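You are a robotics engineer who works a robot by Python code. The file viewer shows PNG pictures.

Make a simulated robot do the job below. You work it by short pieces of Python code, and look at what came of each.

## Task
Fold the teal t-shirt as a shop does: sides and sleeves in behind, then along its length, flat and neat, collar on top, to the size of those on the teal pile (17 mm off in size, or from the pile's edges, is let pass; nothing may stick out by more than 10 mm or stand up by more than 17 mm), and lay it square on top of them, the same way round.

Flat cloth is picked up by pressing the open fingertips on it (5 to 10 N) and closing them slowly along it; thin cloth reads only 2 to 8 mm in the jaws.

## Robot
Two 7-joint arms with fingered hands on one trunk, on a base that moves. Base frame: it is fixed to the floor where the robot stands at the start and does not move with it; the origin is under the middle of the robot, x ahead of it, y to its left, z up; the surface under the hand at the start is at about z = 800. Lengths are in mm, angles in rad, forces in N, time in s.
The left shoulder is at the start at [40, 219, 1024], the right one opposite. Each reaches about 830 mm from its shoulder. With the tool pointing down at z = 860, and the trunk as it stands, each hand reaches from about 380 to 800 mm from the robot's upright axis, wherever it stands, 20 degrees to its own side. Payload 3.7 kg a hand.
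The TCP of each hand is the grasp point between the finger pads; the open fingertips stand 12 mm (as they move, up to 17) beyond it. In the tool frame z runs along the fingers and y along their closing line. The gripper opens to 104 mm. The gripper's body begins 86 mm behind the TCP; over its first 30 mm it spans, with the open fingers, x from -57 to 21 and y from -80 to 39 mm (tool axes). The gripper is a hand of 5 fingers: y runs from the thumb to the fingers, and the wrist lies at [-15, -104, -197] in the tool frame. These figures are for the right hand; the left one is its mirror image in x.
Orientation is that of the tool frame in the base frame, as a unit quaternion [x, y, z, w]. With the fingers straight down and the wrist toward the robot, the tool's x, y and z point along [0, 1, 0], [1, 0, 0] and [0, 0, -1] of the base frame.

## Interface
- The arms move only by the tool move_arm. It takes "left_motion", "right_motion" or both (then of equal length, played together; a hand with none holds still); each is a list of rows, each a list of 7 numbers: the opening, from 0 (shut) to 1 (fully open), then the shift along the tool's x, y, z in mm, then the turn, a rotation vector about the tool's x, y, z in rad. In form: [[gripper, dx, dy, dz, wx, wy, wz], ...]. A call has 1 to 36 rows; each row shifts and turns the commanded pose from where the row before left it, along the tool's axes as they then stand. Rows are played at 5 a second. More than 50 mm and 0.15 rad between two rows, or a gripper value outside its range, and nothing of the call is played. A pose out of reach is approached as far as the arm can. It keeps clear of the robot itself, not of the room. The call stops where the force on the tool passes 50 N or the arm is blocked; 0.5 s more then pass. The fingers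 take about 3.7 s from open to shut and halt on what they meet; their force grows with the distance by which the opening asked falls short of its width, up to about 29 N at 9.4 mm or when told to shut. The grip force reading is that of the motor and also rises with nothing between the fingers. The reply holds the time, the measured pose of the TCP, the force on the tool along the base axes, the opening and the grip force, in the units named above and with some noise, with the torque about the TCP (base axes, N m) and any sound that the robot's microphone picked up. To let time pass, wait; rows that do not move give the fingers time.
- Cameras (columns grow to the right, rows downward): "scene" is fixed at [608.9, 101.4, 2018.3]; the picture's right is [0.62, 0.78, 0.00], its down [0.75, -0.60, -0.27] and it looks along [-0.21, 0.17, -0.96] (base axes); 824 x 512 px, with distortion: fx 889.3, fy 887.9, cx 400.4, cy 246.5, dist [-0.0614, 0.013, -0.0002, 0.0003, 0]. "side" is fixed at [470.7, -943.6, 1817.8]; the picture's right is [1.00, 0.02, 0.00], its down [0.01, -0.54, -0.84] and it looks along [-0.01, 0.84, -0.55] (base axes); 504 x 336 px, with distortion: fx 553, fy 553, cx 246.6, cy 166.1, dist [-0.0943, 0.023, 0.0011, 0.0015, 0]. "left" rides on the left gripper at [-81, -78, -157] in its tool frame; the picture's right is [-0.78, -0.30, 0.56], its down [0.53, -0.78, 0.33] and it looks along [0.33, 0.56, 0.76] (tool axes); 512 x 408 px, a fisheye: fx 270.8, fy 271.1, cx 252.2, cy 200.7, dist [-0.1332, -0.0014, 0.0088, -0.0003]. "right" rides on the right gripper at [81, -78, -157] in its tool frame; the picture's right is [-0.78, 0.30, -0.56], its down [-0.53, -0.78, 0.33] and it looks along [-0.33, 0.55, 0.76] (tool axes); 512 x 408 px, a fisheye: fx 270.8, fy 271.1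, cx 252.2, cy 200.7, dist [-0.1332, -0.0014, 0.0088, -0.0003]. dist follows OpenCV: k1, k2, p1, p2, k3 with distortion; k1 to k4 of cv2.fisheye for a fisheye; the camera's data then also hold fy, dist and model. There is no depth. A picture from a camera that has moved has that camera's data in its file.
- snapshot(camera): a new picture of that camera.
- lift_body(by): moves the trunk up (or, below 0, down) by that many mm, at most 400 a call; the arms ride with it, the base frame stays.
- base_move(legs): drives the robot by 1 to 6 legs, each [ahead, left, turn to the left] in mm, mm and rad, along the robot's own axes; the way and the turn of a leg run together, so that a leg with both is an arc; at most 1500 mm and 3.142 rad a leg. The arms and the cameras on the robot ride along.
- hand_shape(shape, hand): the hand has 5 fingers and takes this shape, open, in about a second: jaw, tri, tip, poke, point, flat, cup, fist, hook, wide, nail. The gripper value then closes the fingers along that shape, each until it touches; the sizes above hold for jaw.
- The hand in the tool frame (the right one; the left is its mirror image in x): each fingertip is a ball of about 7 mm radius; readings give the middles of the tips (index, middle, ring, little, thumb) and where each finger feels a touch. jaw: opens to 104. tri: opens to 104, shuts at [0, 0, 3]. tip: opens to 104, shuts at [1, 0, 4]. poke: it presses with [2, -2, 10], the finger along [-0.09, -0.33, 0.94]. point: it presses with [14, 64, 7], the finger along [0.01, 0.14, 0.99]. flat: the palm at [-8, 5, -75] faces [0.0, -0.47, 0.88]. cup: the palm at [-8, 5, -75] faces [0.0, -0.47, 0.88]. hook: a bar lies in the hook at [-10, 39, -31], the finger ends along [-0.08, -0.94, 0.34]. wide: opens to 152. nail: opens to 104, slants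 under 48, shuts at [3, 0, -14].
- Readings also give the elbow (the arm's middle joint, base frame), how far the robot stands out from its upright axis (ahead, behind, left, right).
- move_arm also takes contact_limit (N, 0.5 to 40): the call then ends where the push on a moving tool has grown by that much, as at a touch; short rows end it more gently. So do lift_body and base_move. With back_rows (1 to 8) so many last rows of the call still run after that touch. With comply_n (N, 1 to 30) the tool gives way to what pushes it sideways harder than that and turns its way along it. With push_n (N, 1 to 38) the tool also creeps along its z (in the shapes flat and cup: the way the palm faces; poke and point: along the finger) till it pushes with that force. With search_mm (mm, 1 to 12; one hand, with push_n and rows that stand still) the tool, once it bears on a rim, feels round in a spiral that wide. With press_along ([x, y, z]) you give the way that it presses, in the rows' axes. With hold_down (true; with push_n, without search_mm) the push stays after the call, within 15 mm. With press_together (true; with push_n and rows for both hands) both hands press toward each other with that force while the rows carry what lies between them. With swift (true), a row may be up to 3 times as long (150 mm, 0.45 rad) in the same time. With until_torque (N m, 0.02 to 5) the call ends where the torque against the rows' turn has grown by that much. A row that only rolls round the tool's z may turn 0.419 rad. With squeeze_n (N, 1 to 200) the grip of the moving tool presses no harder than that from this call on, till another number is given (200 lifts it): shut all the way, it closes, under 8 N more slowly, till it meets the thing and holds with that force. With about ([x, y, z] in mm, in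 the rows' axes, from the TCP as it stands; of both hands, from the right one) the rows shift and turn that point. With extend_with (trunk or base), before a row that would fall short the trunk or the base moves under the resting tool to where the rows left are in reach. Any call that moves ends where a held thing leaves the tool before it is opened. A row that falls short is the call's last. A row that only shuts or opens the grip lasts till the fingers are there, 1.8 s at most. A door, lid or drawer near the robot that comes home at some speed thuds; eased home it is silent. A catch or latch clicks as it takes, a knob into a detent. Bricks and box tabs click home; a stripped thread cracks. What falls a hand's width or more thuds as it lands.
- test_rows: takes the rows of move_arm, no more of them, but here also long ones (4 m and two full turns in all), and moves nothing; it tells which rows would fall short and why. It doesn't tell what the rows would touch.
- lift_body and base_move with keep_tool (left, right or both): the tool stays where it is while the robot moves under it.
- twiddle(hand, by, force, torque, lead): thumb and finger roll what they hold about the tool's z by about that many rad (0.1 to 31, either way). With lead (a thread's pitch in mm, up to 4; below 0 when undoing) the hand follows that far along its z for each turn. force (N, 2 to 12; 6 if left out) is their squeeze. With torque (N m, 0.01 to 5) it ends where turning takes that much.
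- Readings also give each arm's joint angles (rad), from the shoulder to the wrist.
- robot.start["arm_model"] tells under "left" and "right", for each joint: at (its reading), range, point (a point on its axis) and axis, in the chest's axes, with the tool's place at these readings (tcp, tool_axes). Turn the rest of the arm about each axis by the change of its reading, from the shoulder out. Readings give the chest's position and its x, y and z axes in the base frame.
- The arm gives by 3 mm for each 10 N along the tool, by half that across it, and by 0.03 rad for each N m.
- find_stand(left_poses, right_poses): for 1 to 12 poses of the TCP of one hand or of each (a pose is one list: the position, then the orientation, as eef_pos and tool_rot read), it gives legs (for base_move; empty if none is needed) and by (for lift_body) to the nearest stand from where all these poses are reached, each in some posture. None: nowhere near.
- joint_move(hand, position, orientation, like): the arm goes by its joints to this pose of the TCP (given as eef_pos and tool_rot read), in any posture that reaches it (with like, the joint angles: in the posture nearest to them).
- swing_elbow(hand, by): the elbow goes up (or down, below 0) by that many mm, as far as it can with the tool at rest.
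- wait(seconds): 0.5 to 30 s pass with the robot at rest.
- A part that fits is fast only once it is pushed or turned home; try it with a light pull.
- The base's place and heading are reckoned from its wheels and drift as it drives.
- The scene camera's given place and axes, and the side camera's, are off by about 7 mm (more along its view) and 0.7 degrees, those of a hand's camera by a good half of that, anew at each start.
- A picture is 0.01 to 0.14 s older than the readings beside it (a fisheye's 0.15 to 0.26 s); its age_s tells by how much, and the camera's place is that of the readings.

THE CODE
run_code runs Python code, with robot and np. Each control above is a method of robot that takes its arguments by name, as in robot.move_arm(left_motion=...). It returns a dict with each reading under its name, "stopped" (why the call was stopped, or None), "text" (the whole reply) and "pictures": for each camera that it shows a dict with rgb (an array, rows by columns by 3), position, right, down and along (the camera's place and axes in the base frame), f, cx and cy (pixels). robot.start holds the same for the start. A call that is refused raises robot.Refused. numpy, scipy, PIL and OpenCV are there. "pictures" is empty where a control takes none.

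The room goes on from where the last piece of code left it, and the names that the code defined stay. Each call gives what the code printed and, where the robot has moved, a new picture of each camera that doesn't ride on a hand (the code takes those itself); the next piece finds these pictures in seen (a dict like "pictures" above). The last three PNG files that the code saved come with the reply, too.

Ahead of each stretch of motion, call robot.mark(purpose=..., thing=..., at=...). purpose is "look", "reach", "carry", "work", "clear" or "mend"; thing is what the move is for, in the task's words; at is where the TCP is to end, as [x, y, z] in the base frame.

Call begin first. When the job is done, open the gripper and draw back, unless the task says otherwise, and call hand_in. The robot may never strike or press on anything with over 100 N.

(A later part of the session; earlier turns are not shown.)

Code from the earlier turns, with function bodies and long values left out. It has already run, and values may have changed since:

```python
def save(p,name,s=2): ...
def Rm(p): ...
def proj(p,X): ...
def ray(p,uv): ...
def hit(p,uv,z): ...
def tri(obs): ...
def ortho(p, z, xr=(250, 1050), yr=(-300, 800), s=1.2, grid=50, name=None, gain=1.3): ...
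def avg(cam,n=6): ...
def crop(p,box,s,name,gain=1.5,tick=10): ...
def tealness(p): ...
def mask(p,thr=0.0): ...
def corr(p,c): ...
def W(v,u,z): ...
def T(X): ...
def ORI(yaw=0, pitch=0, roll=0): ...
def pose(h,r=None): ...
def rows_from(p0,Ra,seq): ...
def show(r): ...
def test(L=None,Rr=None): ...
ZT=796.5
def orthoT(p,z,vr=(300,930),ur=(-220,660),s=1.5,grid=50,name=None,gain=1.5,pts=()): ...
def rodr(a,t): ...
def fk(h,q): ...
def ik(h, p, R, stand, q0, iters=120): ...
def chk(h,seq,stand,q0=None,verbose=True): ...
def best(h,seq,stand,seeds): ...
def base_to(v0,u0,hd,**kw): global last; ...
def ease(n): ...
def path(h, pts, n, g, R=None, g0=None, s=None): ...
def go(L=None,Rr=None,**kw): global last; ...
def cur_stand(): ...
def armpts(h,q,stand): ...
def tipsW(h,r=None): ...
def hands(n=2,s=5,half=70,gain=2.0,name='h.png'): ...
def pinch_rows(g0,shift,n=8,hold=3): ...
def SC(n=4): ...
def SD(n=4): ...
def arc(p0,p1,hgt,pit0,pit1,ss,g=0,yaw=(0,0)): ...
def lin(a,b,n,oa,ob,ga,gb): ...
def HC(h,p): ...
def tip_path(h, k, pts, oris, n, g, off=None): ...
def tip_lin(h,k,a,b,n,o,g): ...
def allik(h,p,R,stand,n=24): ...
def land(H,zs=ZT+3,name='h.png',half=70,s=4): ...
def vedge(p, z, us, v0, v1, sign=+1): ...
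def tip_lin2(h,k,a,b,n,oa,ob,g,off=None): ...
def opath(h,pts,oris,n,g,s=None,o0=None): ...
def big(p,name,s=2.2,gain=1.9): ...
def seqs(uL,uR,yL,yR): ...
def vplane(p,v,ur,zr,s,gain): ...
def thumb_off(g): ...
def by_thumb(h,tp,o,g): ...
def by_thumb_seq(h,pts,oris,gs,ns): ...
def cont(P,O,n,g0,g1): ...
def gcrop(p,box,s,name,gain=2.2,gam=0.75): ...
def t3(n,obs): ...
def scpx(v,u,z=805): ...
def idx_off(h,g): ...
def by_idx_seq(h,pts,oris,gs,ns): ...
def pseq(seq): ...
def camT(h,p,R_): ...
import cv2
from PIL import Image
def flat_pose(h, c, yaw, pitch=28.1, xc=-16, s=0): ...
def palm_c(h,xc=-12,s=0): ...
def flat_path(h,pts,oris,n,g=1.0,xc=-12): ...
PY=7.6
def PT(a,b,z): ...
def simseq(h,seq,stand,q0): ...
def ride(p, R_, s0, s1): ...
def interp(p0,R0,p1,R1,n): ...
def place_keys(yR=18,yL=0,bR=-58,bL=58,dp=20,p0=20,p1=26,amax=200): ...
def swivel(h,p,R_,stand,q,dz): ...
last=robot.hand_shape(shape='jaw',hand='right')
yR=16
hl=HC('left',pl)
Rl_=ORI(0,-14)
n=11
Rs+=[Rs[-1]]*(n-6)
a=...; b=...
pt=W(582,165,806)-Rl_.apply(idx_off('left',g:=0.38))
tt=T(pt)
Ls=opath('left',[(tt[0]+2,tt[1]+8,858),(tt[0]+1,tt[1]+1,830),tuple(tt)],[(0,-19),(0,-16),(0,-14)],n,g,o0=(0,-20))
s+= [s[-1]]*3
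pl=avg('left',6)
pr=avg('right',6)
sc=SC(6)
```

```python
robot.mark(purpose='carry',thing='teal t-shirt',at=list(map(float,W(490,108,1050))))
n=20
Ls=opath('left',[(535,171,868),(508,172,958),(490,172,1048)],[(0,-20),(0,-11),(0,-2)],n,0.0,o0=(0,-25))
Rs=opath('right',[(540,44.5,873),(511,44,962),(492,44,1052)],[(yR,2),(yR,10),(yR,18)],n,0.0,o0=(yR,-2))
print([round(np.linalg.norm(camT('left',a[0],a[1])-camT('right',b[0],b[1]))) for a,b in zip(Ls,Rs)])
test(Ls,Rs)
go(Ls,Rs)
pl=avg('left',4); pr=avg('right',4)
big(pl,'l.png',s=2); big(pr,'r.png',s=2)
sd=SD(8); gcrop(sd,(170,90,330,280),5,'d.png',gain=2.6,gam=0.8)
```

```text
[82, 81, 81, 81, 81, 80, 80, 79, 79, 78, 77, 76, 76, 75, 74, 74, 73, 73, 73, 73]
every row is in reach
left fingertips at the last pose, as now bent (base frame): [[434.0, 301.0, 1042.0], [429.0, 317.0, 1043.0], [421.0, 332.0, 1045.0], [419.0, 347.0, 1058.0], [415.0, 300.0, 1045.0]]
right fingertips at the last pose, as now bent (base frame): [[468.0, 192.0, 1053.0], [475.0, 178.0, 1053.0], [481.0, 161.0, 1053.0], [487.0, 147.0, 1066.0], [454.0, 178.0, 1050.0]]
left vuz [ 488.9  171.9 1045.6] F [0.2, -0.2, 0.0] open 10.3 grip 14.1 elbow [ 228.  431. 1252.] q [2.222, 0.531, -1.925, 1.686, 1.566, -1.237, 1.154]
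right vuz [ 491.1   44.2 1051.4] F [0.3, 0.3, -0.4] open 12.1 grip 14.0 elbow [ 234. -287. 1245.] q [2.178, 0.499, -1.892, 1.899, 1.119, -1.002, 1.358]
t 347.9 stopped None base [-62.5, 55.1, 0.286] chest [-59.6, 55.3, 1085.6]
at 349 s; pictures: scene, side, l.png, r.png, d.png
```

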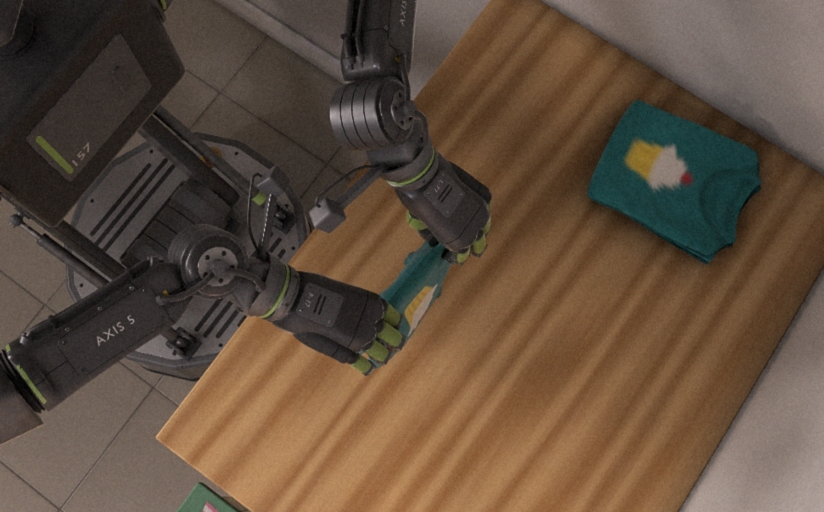

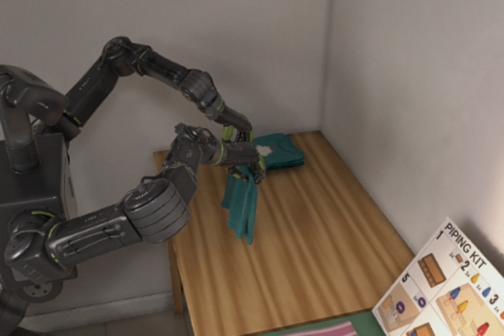

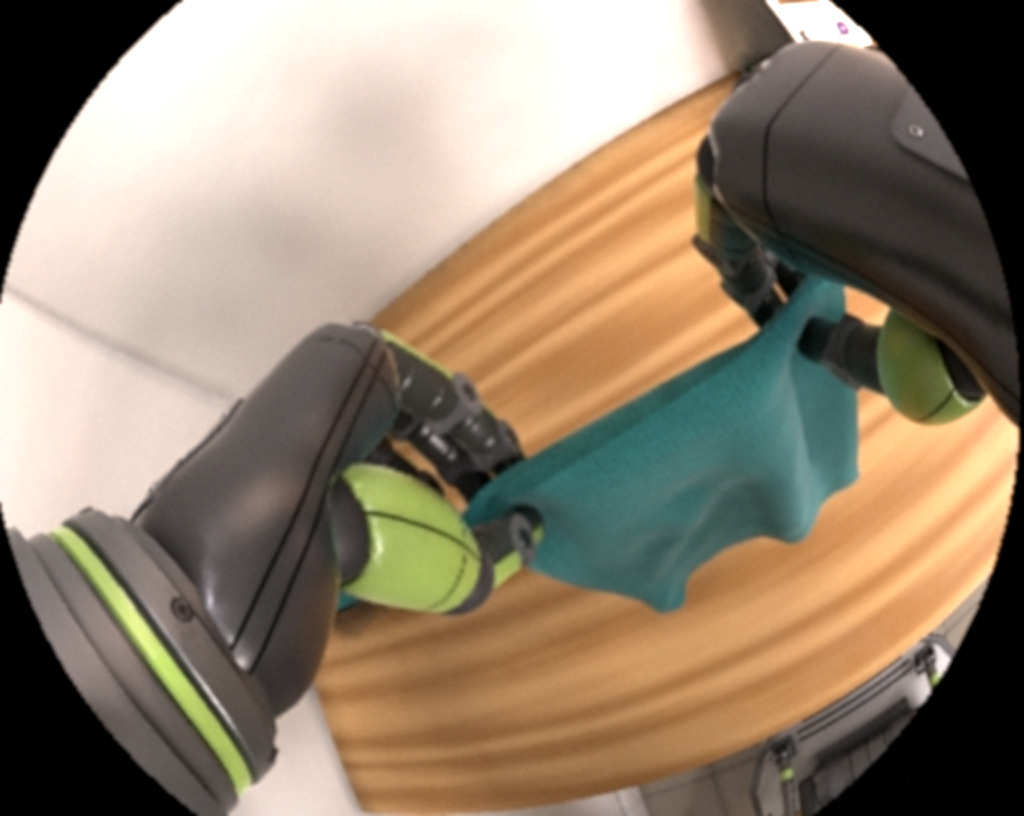

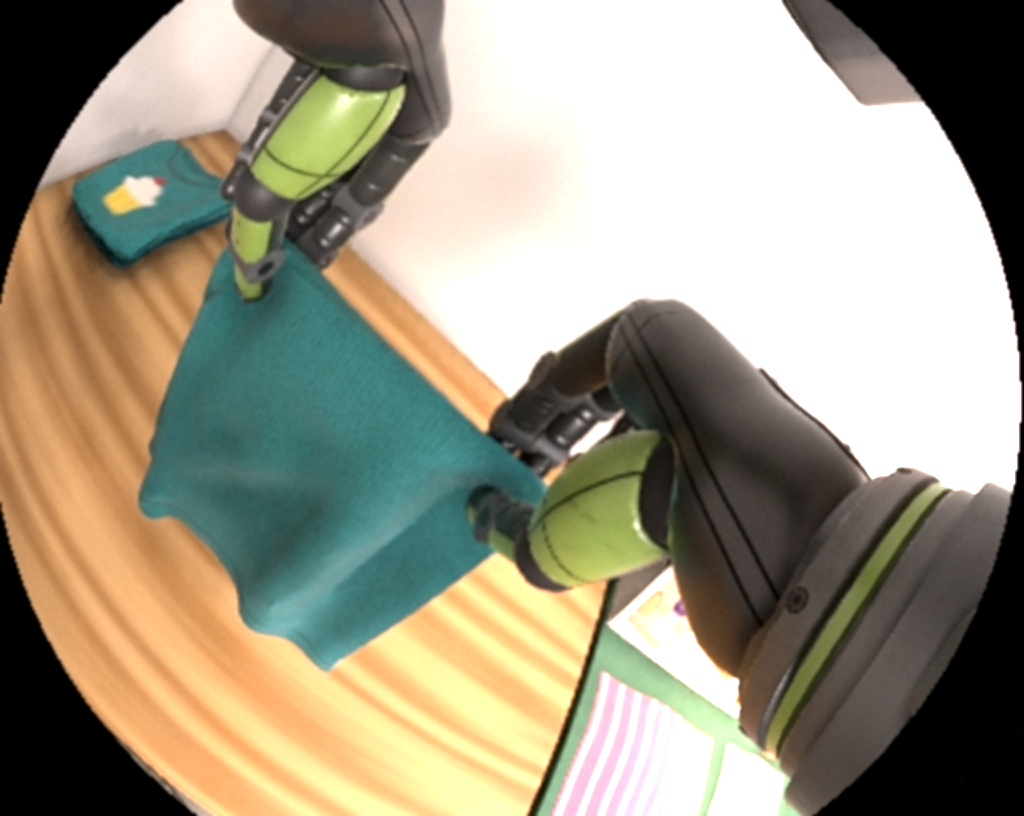

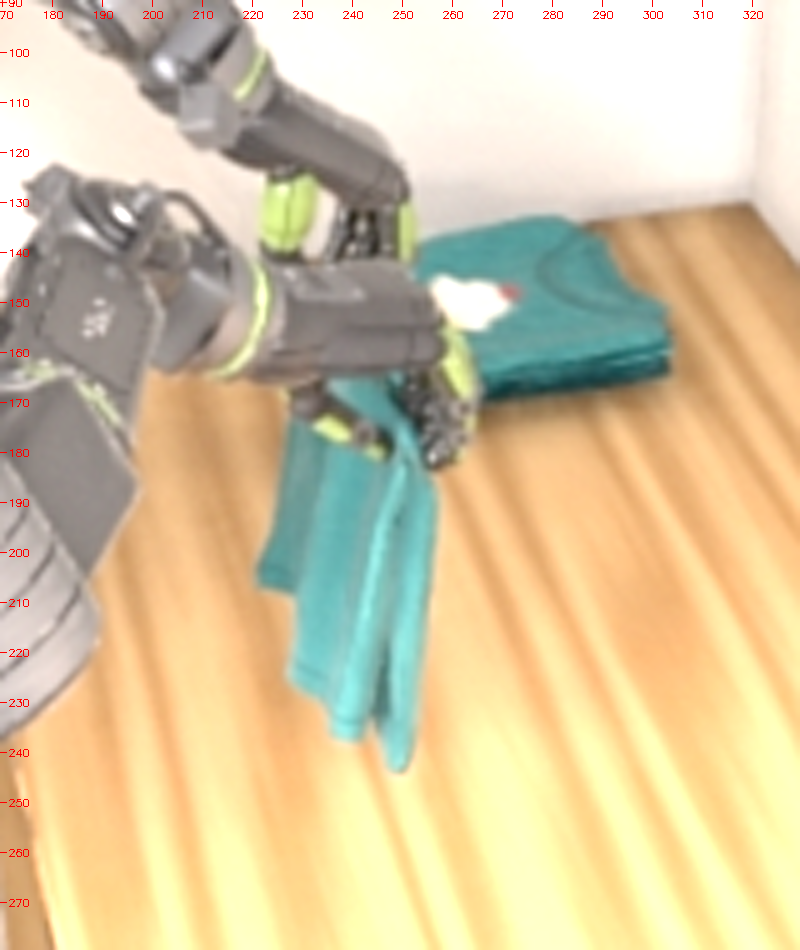

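```python
sc=SC(8); gcrop(sc,(350,220,490,380),6,'s.png',gain=2.8,gam=0.75)
pl=avg('left',6); pr=avg('right',6); hl=HC('left',pl); hr=HC('right',pr)
gcrop(pl,(230,130,450,330),4.5,'l.png',gain=2.6,gam=0.8)
gcrop(pr,(55,110,285,345),4.3,'r.png',gain=2.6,gam=0.8)
```

```text
at 349 s; pictures: s.png, l.png, r.png
```

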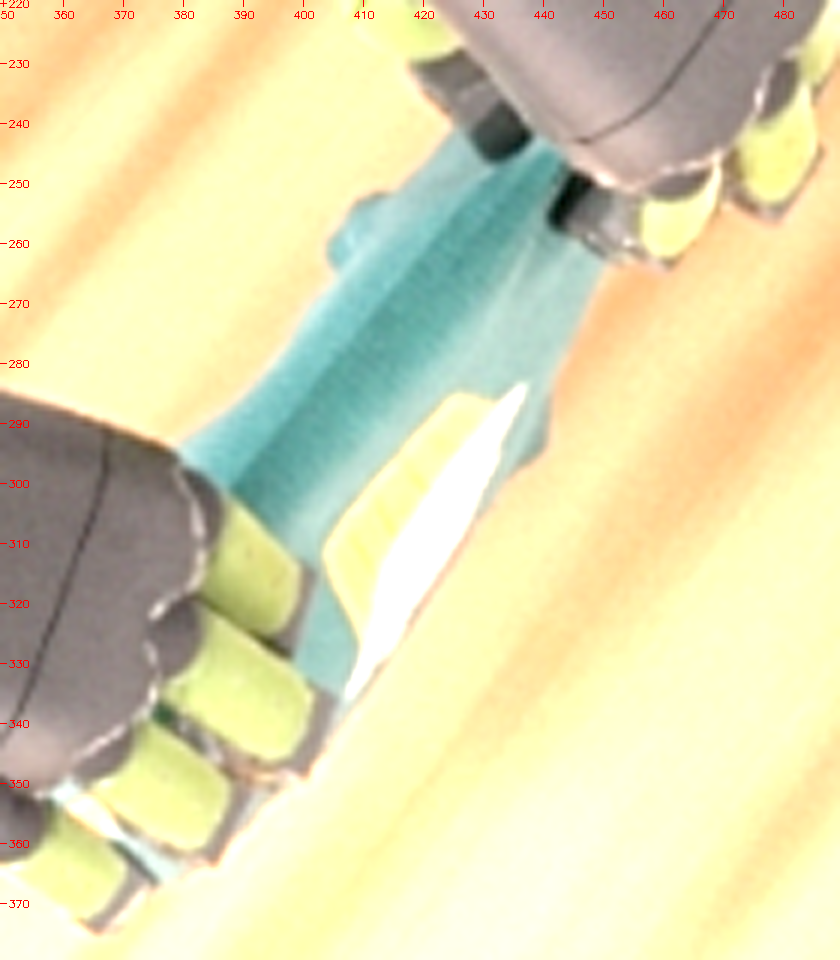

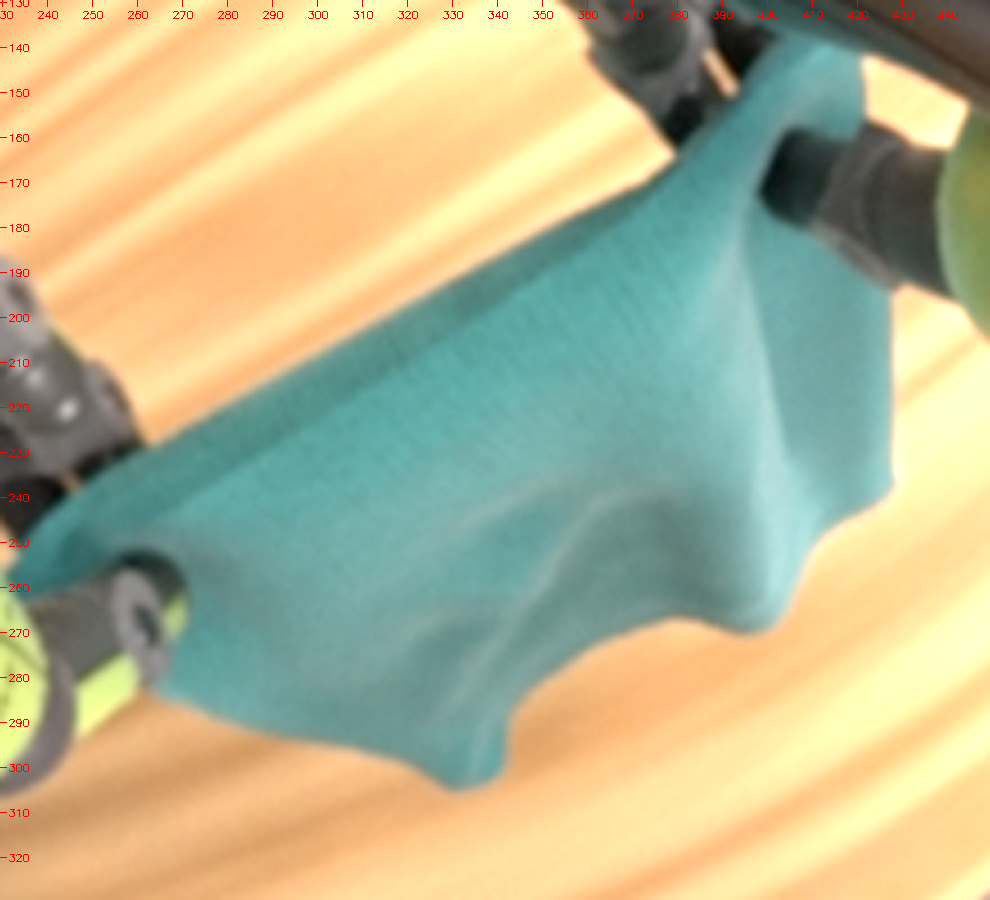

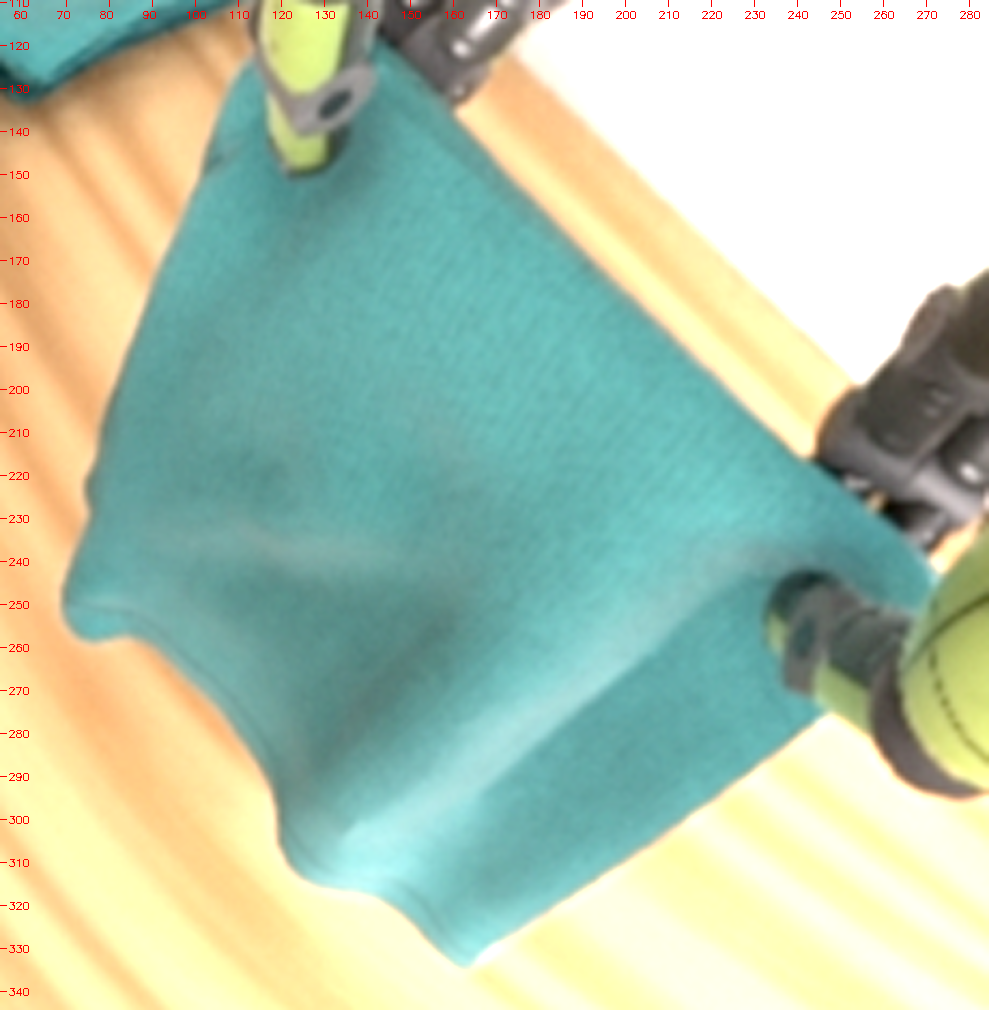

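```python
t3('Lbulge',[(hl,(333,304)),(hr,(75,257))])
t3('Lbulge+sd',[(hl,(333,304)),(hr,(75,257)),(sd,(223,207))])
t3('Rbulge',[(hl,(397,270)),(hr,(124,312))])
t3('Rbulge+sd',[(hl,(397,270)),(hr,(124,312)),(sd,(229,226))])
t3('Rcorner',[(hl,(428,238)),(hr,(163,333))])
t3('Rcorner+sd',[(hl,(428,238)),(hr,(163,333)),(sd,(239,238))])
a=np.array(vplane(hr,485,(0,220),(830,1080),3,2.0)); b=np.array(vplane(hl,485,(0,220),(830,1080),3,2.2))
print(a.shape)
Image.fromarray(np.hstack([a,b])).save('m.png')
for u in (20,30,40,50,70):
    # side camera ray hitting plane u
    o=np.array(sd['position']); q=hit(sd,(249,244),850); d=q-o
    to=T(o); tq=T(q); k=(u-to[1])/(tq[1]-to[1]); print(u,np.round(to+(tq-to)*k))
```

```text
Lbulge [444.7 161.6 909.3] [[8.8, -2.9], [-4.5, -8.8]]
Lbulge+sd [450.4 169.2 877.3] [[8.1, -4.7], [-6.6, -5.4], [0.8, -0.8]]
Rbulge [441.1  81.6 907.5] [[6.4, -2.8], [-5.0, -6.3]]
Rbulge+sd [445.8  80.5 879.2] [[5.7, -4.5], [-6.8, -3.4], [0.7, -0.6]]
Rcorner [450.2  33.9 911.5] [[4.1, -2.3], [-4.1, -3.9]]
Rcorner+sd [457.9  27.  878.5] [[3.0, -5.0], [-5.8, -1.1], [0.1, -0.5]]
(750, 660, 3)
Traceback (most recent call last):
  File "code171", line 14, in <module>
    to=T(o); tq=T(q); k=(u-to[1])/(tq[1]-to[1]); print(u,np.round(to+(tq-to)*k))
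                                   ~~^^^
IndexError: index 1 is out of bounds for axis 0 with size 1
at 349 s; pictures: m.png
```

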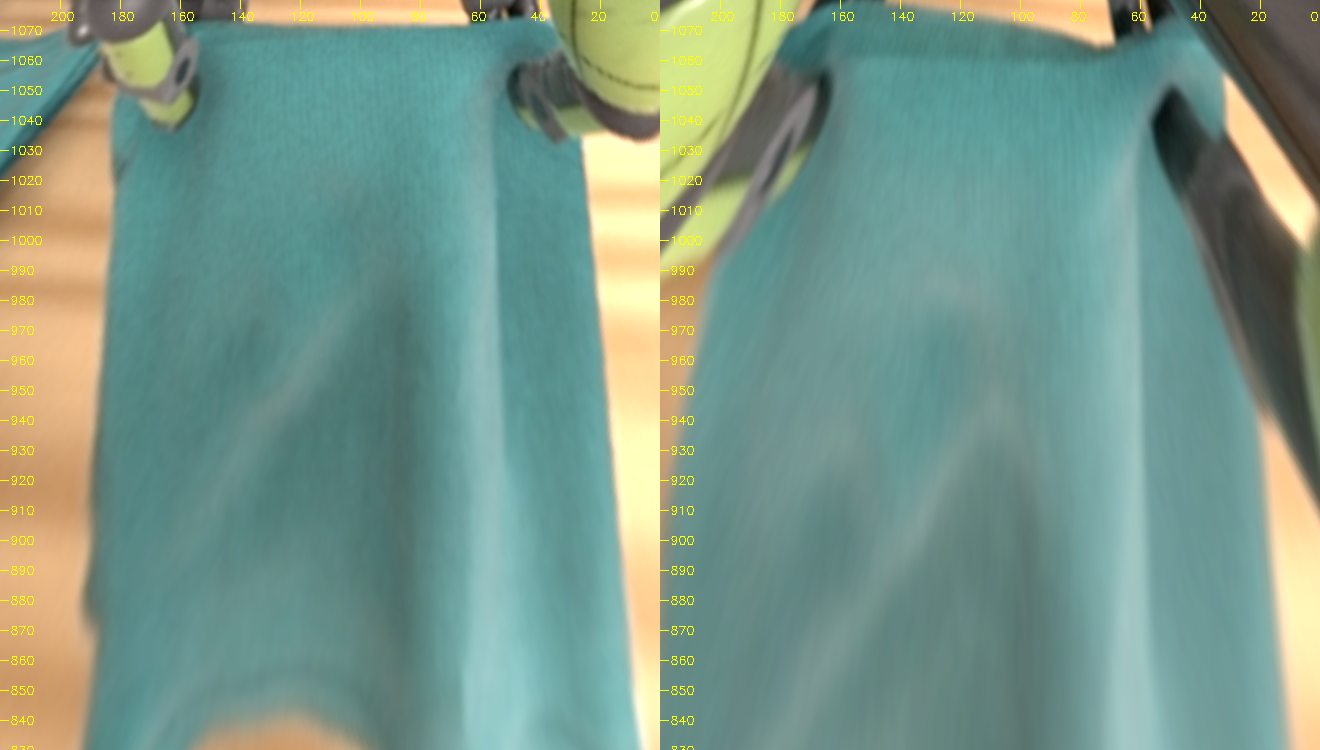

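```python
def rayplane_u(p,uv,u):
    to=T(np.array(p['position'])); tq=T(np.array(hit(p,uv,850)).reshape(3))
    k=(u-to[1])/(tq[1]-to[1]); return to+(tq-to)*k
for u in (25,35,70): print('shoulder tip',np.round(rayplane_u(sd,(249,244),u)))
for u in (-40,-60,-80): print('chest corner (earlier picture)',np.round(rayplane_u(sd,(175,259),u)))
gcrop(sd,(0,120,200,336),4.5,'d.png',gain=3,gam=0.7)
st=cur_stand(); qL=np.array(last['left_joint angles']); qR=np.array(last['right_joint angles'])
def keys2(amax=238,yR=16,yL=0,bR=-62,bL=62):
    K=[(amax,1065,40),(amax,1000,40),(185,995,38),(135,962,36),(90,922,34),(52,882,32),(30,860,30),(19,852,30),(-15,860,30)]
    L=[(W(*PT(a,bL,z-3)),ORI(PY+yL,p),0) for a,z,p in K]
    R_=[(W(*PT(a,bR,z+2)),ORI(PY+yR,p+20),0) for a,z,p in K]
    return L,R_
pL,RL=pose('left'); pR,RR=pose('right')
for s1 in [(150,70,26,1126),(155,80,24,1126),(150,70,22,1126),(160,90,24,1126)]:
  for dz in (-150,-200):
    L,R_=keys2()
    pl0,Rl0=ride(pL,RL,st,s1); pr0_,Rr0=ride(pR,RR,st,s1)
    q,el=swivel('left',pl0,Rl0,s1,qL,dz)
    a=simseq('left',interp(pl0,Rl0,L[0][0],L[0][1],5)+L[1:],s1,q)
    b=simseq('right',interp(pr0_,Rr0,R_[0][0],R_[0][1],5)+R_[1:],s1,qR)
    print(s1,dz,np.round(q,2),np.round(el),'err',round(max(o[1] for o in a),1),round(max(o[1] for o in b),1),'q4',round(min(o[0][3] for o in a),2),round(min(o[0][3] for o in b),2))
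    print('   u',np.round([o[3][1] for o in a]),'z',np.round([o[3][2] for o in a]))
    print('   Lq',np.round(a[5][0],2),np.round(a[-2][0],2),'Rq',np.round(b[5][0],2),np.round(b[-2][0],2),'Relb',np.round(b[-2][3]),'Rwr',np.round(b[-2][4]),'Lwr',np.round(a[5][4]))
```

```text
shoulder tip [484.  25. 852.]
shoulder tip [487.  35. 843.]
shoulder tip [497.  70. 811.]
chest corner (earlier picture) [281. -40. 904.]
chest corner (earlier picture) [279. -60. 923.]
chest corner (earlier picture) [277. -80. 941.]
(150, 70, 26, 1126) -150 [ 1.58  0.48 -1.05  1.68  1.06 -1.81  1.  ] [ 293.  527. 1140.] err 0.1 0.3 q4 0.69 0.66
   u [534. 537. 535. 524. 497. 493. 535. 553. 561. 563. 563. 563. 568.] z [1126. 1112. 1098. 1089. 1094. 1062. 1042. 1018.  999.  986.  982.  979.
  989.]
   Lq [ 1.32  0.34 -1.01  0.69  1.24 -0.33 -0.19] [ 0.7   0.92 -0.88  1.69  0.51 -0.47  0.63] Rq [ 1.52 -0.2  -2.1   0.66 -0.03 -0.95  2.1 ] [ 1.37 -0.22 -2.14  1.3   0.01 -1.6   2.12] Relb [ 512.   96. 1055.] Rwr [415. 326. 901.] Lwr [ 603.  566. 1081.]
(150, 70, 26, 1126) -200 [ 1.43  0.38 -0.81  1.68  0.87 -1.97  0.88] [ 314.  506. 1098.] err 0.1 0.3 q4 0.69 0.66
   u [516. 520. 518. 509. 486. 482. 518. 535. 542. 543. 544. 543. 549.] z [1087. 1075. 1065. 1062. 1077. 1046. 1014.  986.  966.  953.  949.  947.
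  955.]
   Lq [ 1.26  0.29 -0.77  0.69  1.1  -0.41 -0.28] [ 0.56  0.83 -0.65  1.69  0.61 -0.55  0.39] Rq [ 1.52 -0.2  -2.1   0.66 -0.03 -0.95  2.1 ] [ 1.37 -0.22 -2.14  1.3   0.01 -1.6   2.12] Relb [ 512.   96. 1055.] Rwr [415. 326. 901.] Lwr [ 603.  566. 1081.]
(155, 80, 24, 1126) -150 [ 1.58  0.48 -1.05  1.68  1.06 -1.81  1.  ] [ 314.  532. 1140.] err 0.2 0.3 q4 0.86 0.7
   u [542. 548. 548. 541. 524. 520. 552. 568. 575. 576. 577. 576. 582.] z [1126. 1111. 1096. 1085. 1085. 1054. 1035. 1014.  997.  986.  984.  981.
  993.]
   Lq [ 1.29  0.44 -1.04  0.86  1.01 -0.35  0.11] [ 0.63  0.97 -0.84  1.76  0.44 -0.5   0.72] Rq [ 1.53 -0.21 -2.1   0.7  -0.04 -0.97  2.1 ] [ 1.37 -0.23 -2.14  1.33  0.   -1.61  2.12] Relb [ 515.   97. 1055.] Rwr [415. 326. 901.] Lwr [ 603.  566. 1081.]
(155, 80, 24, 1126) -200 [ 1.43  0.38 -0.81  1.68  0.87 -1.97  0.88] [ 334.  510. 1098.] err 0.2 0.3 q4 0.86 0.7
   u [523. 530. 531. 525. 510. 506. 535. 550. 556. 557. 558. 557. 563.] z [1086. 1073. 1062. 1056. 1063. 1032. 1006.  982.  964.  953.  950.  948.
  959.]
   Lq [ 1.2   0.38 -0.78  0.86  0.93 -0.44 -0.05] [ 0.49  0.88 -0.61  1.76  0.54 -0.56  0.48] Rq [ 1.53 -0.21 -2.1   0.7  -0.04 -0.97  2.1 ] [ 1.37 -0.23 -2.14  1.33  0.   -1.61  2.12] Relb [ 515.   97. 1055.] Rwr [415. 326. 901.] Lwr [ 603.  566. 1081.]
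(150, 70, 22, 1126) -150 [ 1.58  0.48 -1.05  1.68  1.06 -1.81  1.  ] [ 324.  516. 1140.] err 0.2 0.3 q4 0.85 0.42
   u [530. 538. 540. 534. 517. 514. 546. 563. 570. 572. 572. 572. 577.] z [1126. 1110. 1096. 1085. 1086. 1055. 1037. 1017. 1002.  992.  990.  988.
 1001.]
   Lq [ 1.28  0.48 -1.03  0.85  1.07 -0.35  0.04] [ 0.61  1.02 -0.81  1.75  0.45 -0.47  0.72] Rq [ 1.46 -0.36 -2.11  0.42 -0.05 -0.82  2.1 ] [ 1.36 -0.29 -2.14  1.24  0.01 -1.55  2.11] Relb [ 497.   88. 1052.] Rwr [415. 326. 901.] Lwr [ 603.  566. 1081.]
(150, 70, 22, 1126) -200 [ 1.43  0.38 -0.81  1.68  0.87 -1.97  0.88] [ 344.  494. 1098.] err 0.2 0.3 q4 0.85 0.42
   u [510. 519. 522. 518. 504. 500. 529. 545. 551. 553. 553. 553. 559.] z [1086. 1073. 1061. 1056. 1064. 1033. 1008.  985.  968.  958.  956.  955.
  966.]
   Lq [ 1.2   0.42 -0.76  0.85  0.98 -0.44 -0.11] [ 0.46  0.92 -0.57  1.75  0.57 -0.53  0.47] Rq [ 1.46 -0.36 -2.11  0.42 -0.05 -0.82  2.1 ] [ 1.36 -0.29 -2.14  1.24  0.01 -1.55  2.11] Relb [ 497.   88. 1052.] Rwr [415. 326. 901.] Lwr [ 603.  566. 1081.]
(160, 90, 24, 1126) -150 [ 1.58  0.48 -1.05  1.68  1.06 -1.81  1.  ] [ 319.  542. 1140.] err 0.1 0.2 q4 0.94 0.81
   u [552. 558. 559. 553. 538. 535. 564. 579. 585. 586. 587. 586. 591.] z [1126. 1111. 1096. 1084. 1081. 1050. 1031. 1011.  996.  984.  982.  980.
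  993.]
   Lq [ 1.27  0.47 -1.05  0.94  0.89 -0.37  0.24] [ 0.61  0.98 -0.84  1.8   0.39 -0.52  0.77] Rq [ 1.56 -0.16 -2.09  0.81 -0.04 -1.02  2.11] [ 1.37 -0.21 -2.14  1.38 -0.   -1.65  2.13] Relb [ 524.  102. 1056.] Rwr [415. 326. 901.] Lwr [ 603.  566. 1081.]
(160, 90, 24, 1126) -200 [ 1.43  0.38 -0.81  1.68  0.87 -1.97  0.88] [ 339.  520. 1098.] err 0.1 0.2 q4 0.94 0.81
   u [532. 539. 541. 536. 524. 520. 546. 560. 566. 566. 567. 566. 572.] z [1086. 1073. 1061. 1053. 1057. 1026. 1002.  979.  962.  951.  949.  947.
  958.]
   Lq [ 1.18  0.4  -0.79  0.94  0.85 -0.46  0.06] [ 0.47  0.88 -0.61  1.8   0.49 -0.58  0.52] Rq [ 1.56 -0.16 -2.09  0.81 -0.04 -1.02  2.11] [ 1.37 -0.21 -2.14  1.38 -0.   -1.65  2.13] Relb [ 524.  102. 1056.] Rwr [415. 326. 901.] Lwr [ 603.  566. 1081.]
at 349 s; pictures: d.png
```

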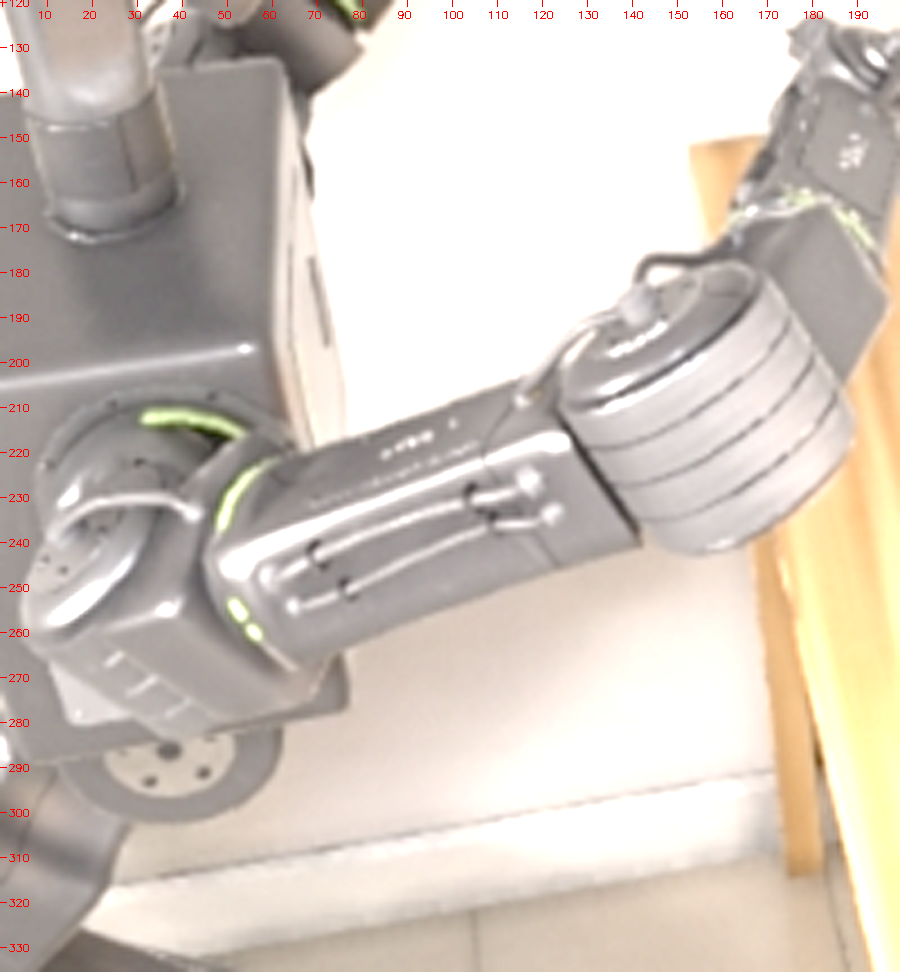

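```python
s1=(156,80,27,1126)
pl0,_=ride(*pose('left'),cur_stand(),s1); pr0_,_=ride(*pose('right'),cur_stand(),s1)
robot.mark(purpose='carry',thing='teal t-shirt',at=list(map(float,(pl0+pr0_)/2)))
last=robot.lift_body(by=40); show(last)
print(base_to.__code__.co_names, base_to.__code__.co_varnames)
r=base_to(156,80,27)
print(type(r), cur_stand()); show(last)
sc=SC(6); orthoT(sc,836,vr=(300,930),ur=(0,660),s=1.5,grid=50,gain=2.0,name='o1.png')
pl=avg('left',4); pr=avg('right',4)
big(pl,'l.png',s=2); big(pr,'r.png',s=2)
```

```text
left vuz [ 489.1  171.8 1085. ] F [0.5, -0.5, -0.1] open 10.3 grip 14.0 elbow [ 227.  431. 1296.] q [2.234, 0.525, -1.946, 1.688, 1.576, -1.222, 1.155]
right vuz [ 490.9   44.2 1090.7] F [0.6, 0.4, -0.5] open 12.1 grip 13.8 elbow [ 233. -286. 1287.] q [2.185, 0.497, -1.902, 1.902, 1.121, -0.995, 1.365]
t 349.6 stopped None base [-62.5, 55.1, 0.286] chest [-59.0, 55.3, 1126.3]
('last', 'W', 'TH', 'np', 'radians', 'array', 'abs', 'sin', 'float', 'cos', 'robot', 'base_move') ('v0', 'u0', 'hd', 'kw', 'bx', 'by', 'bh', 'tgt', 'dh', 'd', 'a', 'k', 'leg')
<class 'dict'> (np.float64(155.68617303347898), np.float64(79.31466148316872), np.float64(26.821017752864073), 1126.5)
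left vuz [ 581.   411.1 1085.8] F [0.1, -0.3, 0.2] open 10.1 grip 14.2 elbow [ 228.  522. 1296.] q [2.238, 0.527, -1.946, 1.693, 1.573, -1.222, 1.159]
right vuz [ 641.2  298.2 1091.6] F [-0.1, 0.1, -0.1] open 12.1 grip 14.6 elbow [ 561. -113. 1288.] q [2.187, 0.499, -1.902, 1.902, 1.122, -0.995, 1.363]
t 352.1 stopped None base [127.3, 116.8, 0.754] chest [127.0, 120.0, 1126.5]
at 354 s; pictures: scene, side, o1.png, l.png, r.png
```

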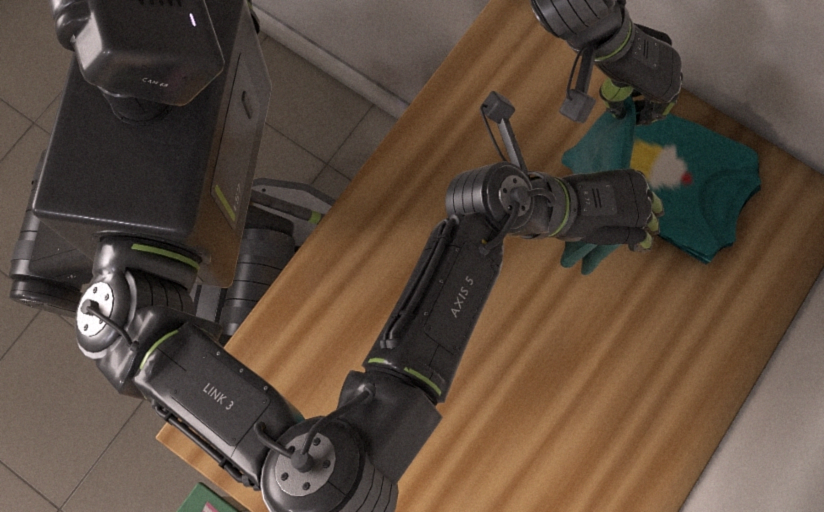

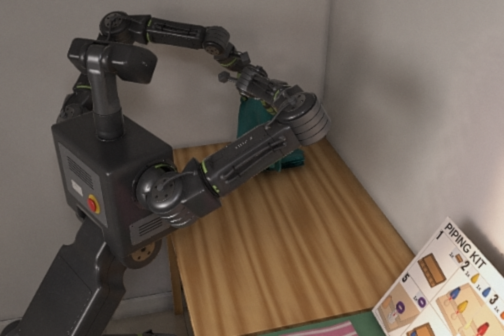

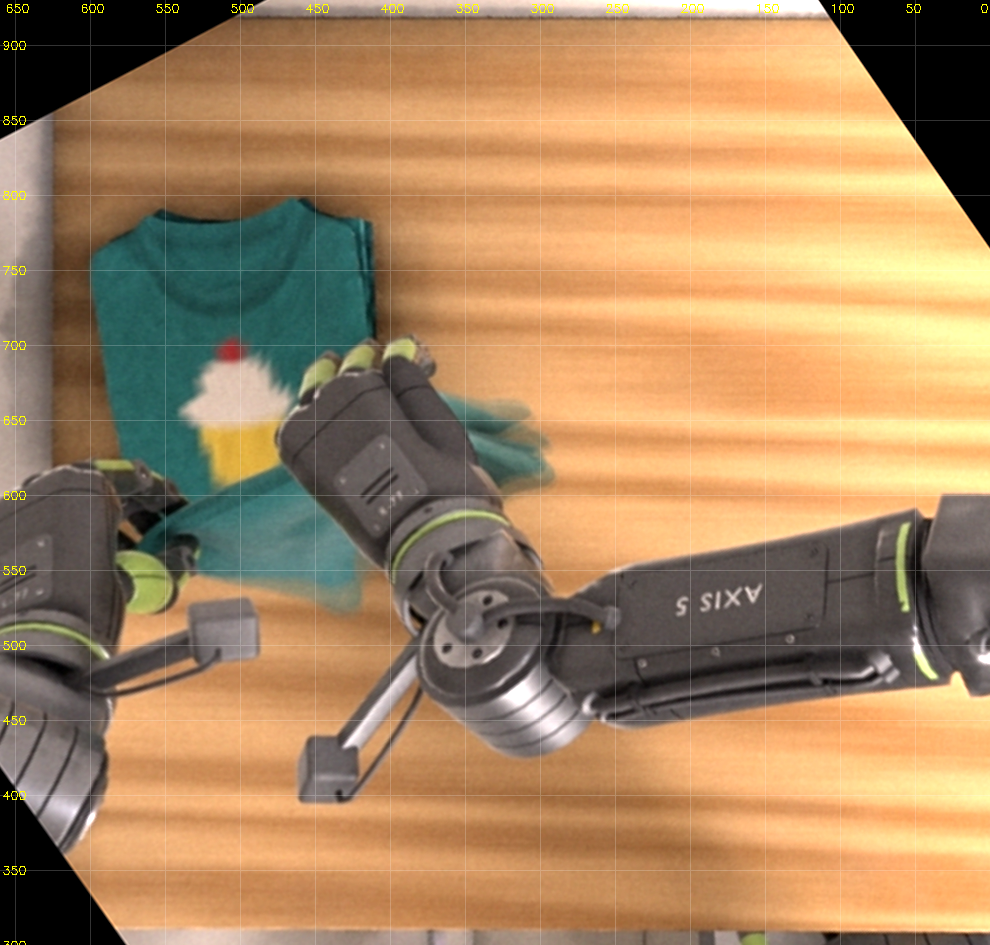

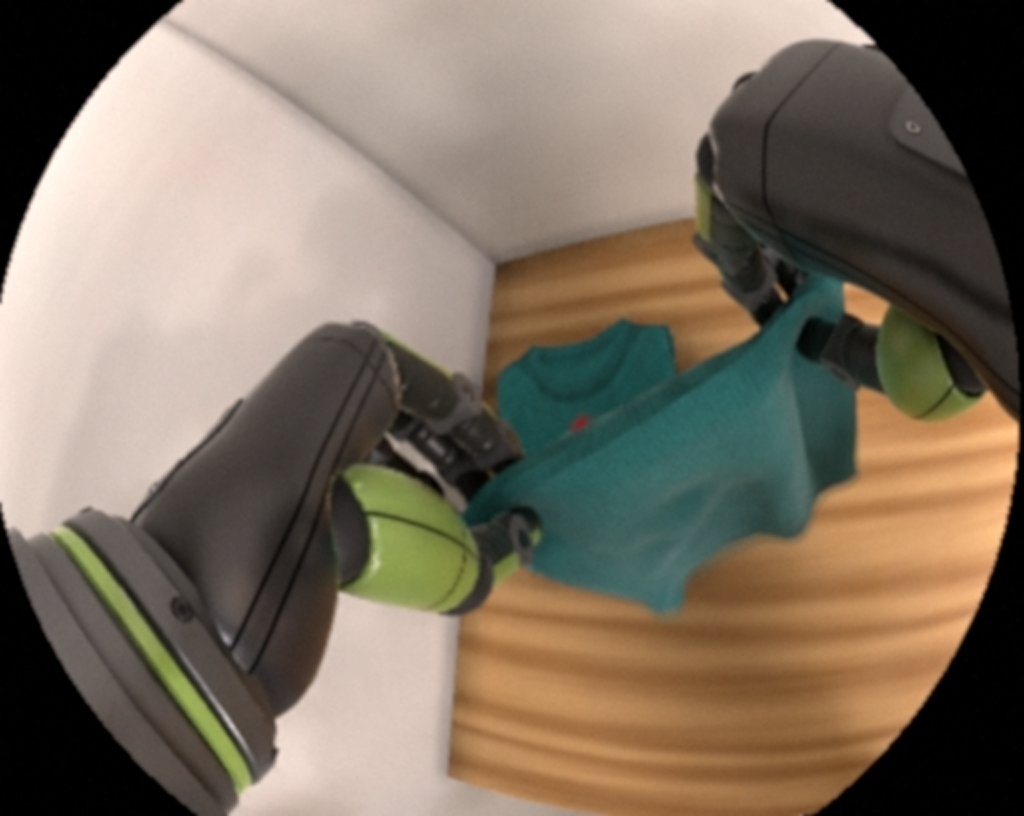

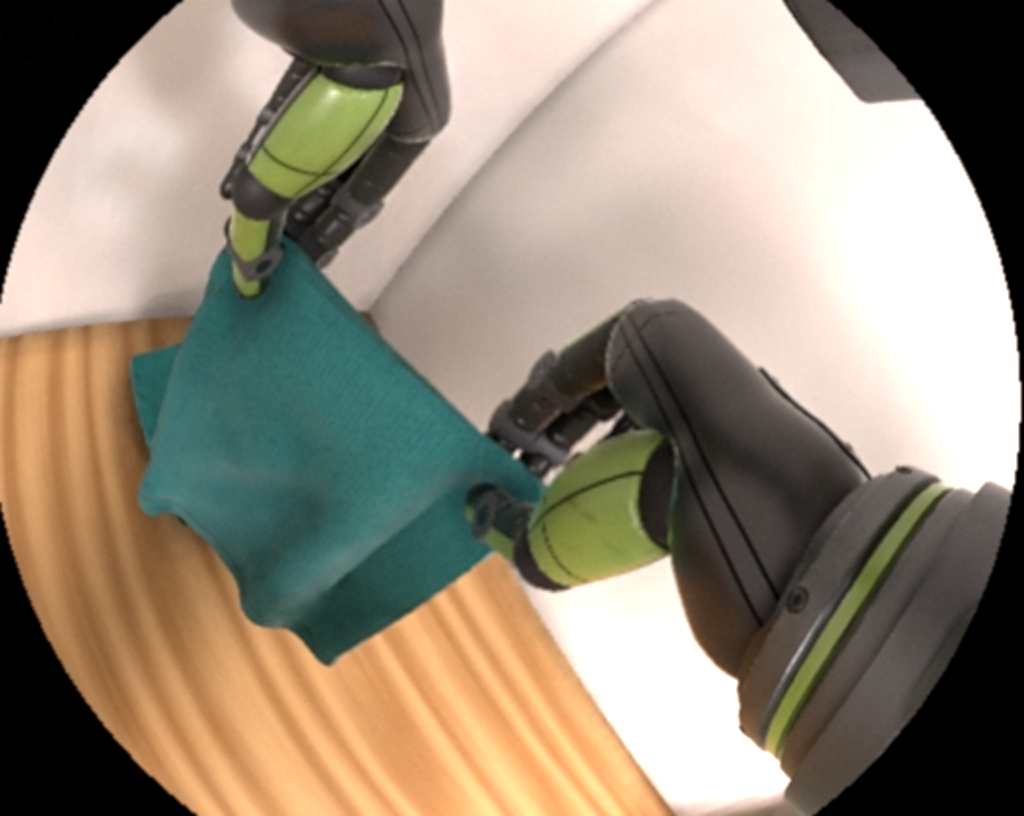

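```python
sc=SC(6); pl=avg('left',6); pr=avg('right',6); hl=HC('left',pl); hr=HC('right',pr)
ims=[np.array(orthoT(p,836,vr=(540,940),ur=(370,680),s=1.5,grid=20,gain=2.2)) for p in (sc,hl,hr)]
Image.fromarray(np.hstack(ims)).save('m.png')
ims=[np.array(orthoT(p,ZT,vr=(280,960),ur=(370,700),s=1.3,grid=50,gain=2.0)) for p in (sc,hl,hr)]
Image.fromarray(np.hstack(ims)).save('m2.png')
im=np.clip((sc['rgb']/255.)**0.75*2.0*255,0,255).astype(np.uint8)[60:290,570:710]
im=cv2.resize(im,None,fx=5,fy=5,interpolation=cv2.INTER_CUBIC)
for h in ('left','right'):
    for x in tipsW(h):
        uv=np.array(proj(sc,x)).reshape(2); cv2.circle(im,(int((uv[0]-570+0.5)*5),int((uv[1]-60+0.5)*5)),5,(255,0,0),-1)
Image.fromarray(im).save('s.png')
```

```text
at 354 s; pictures: m.png, m2.png, s.png
```

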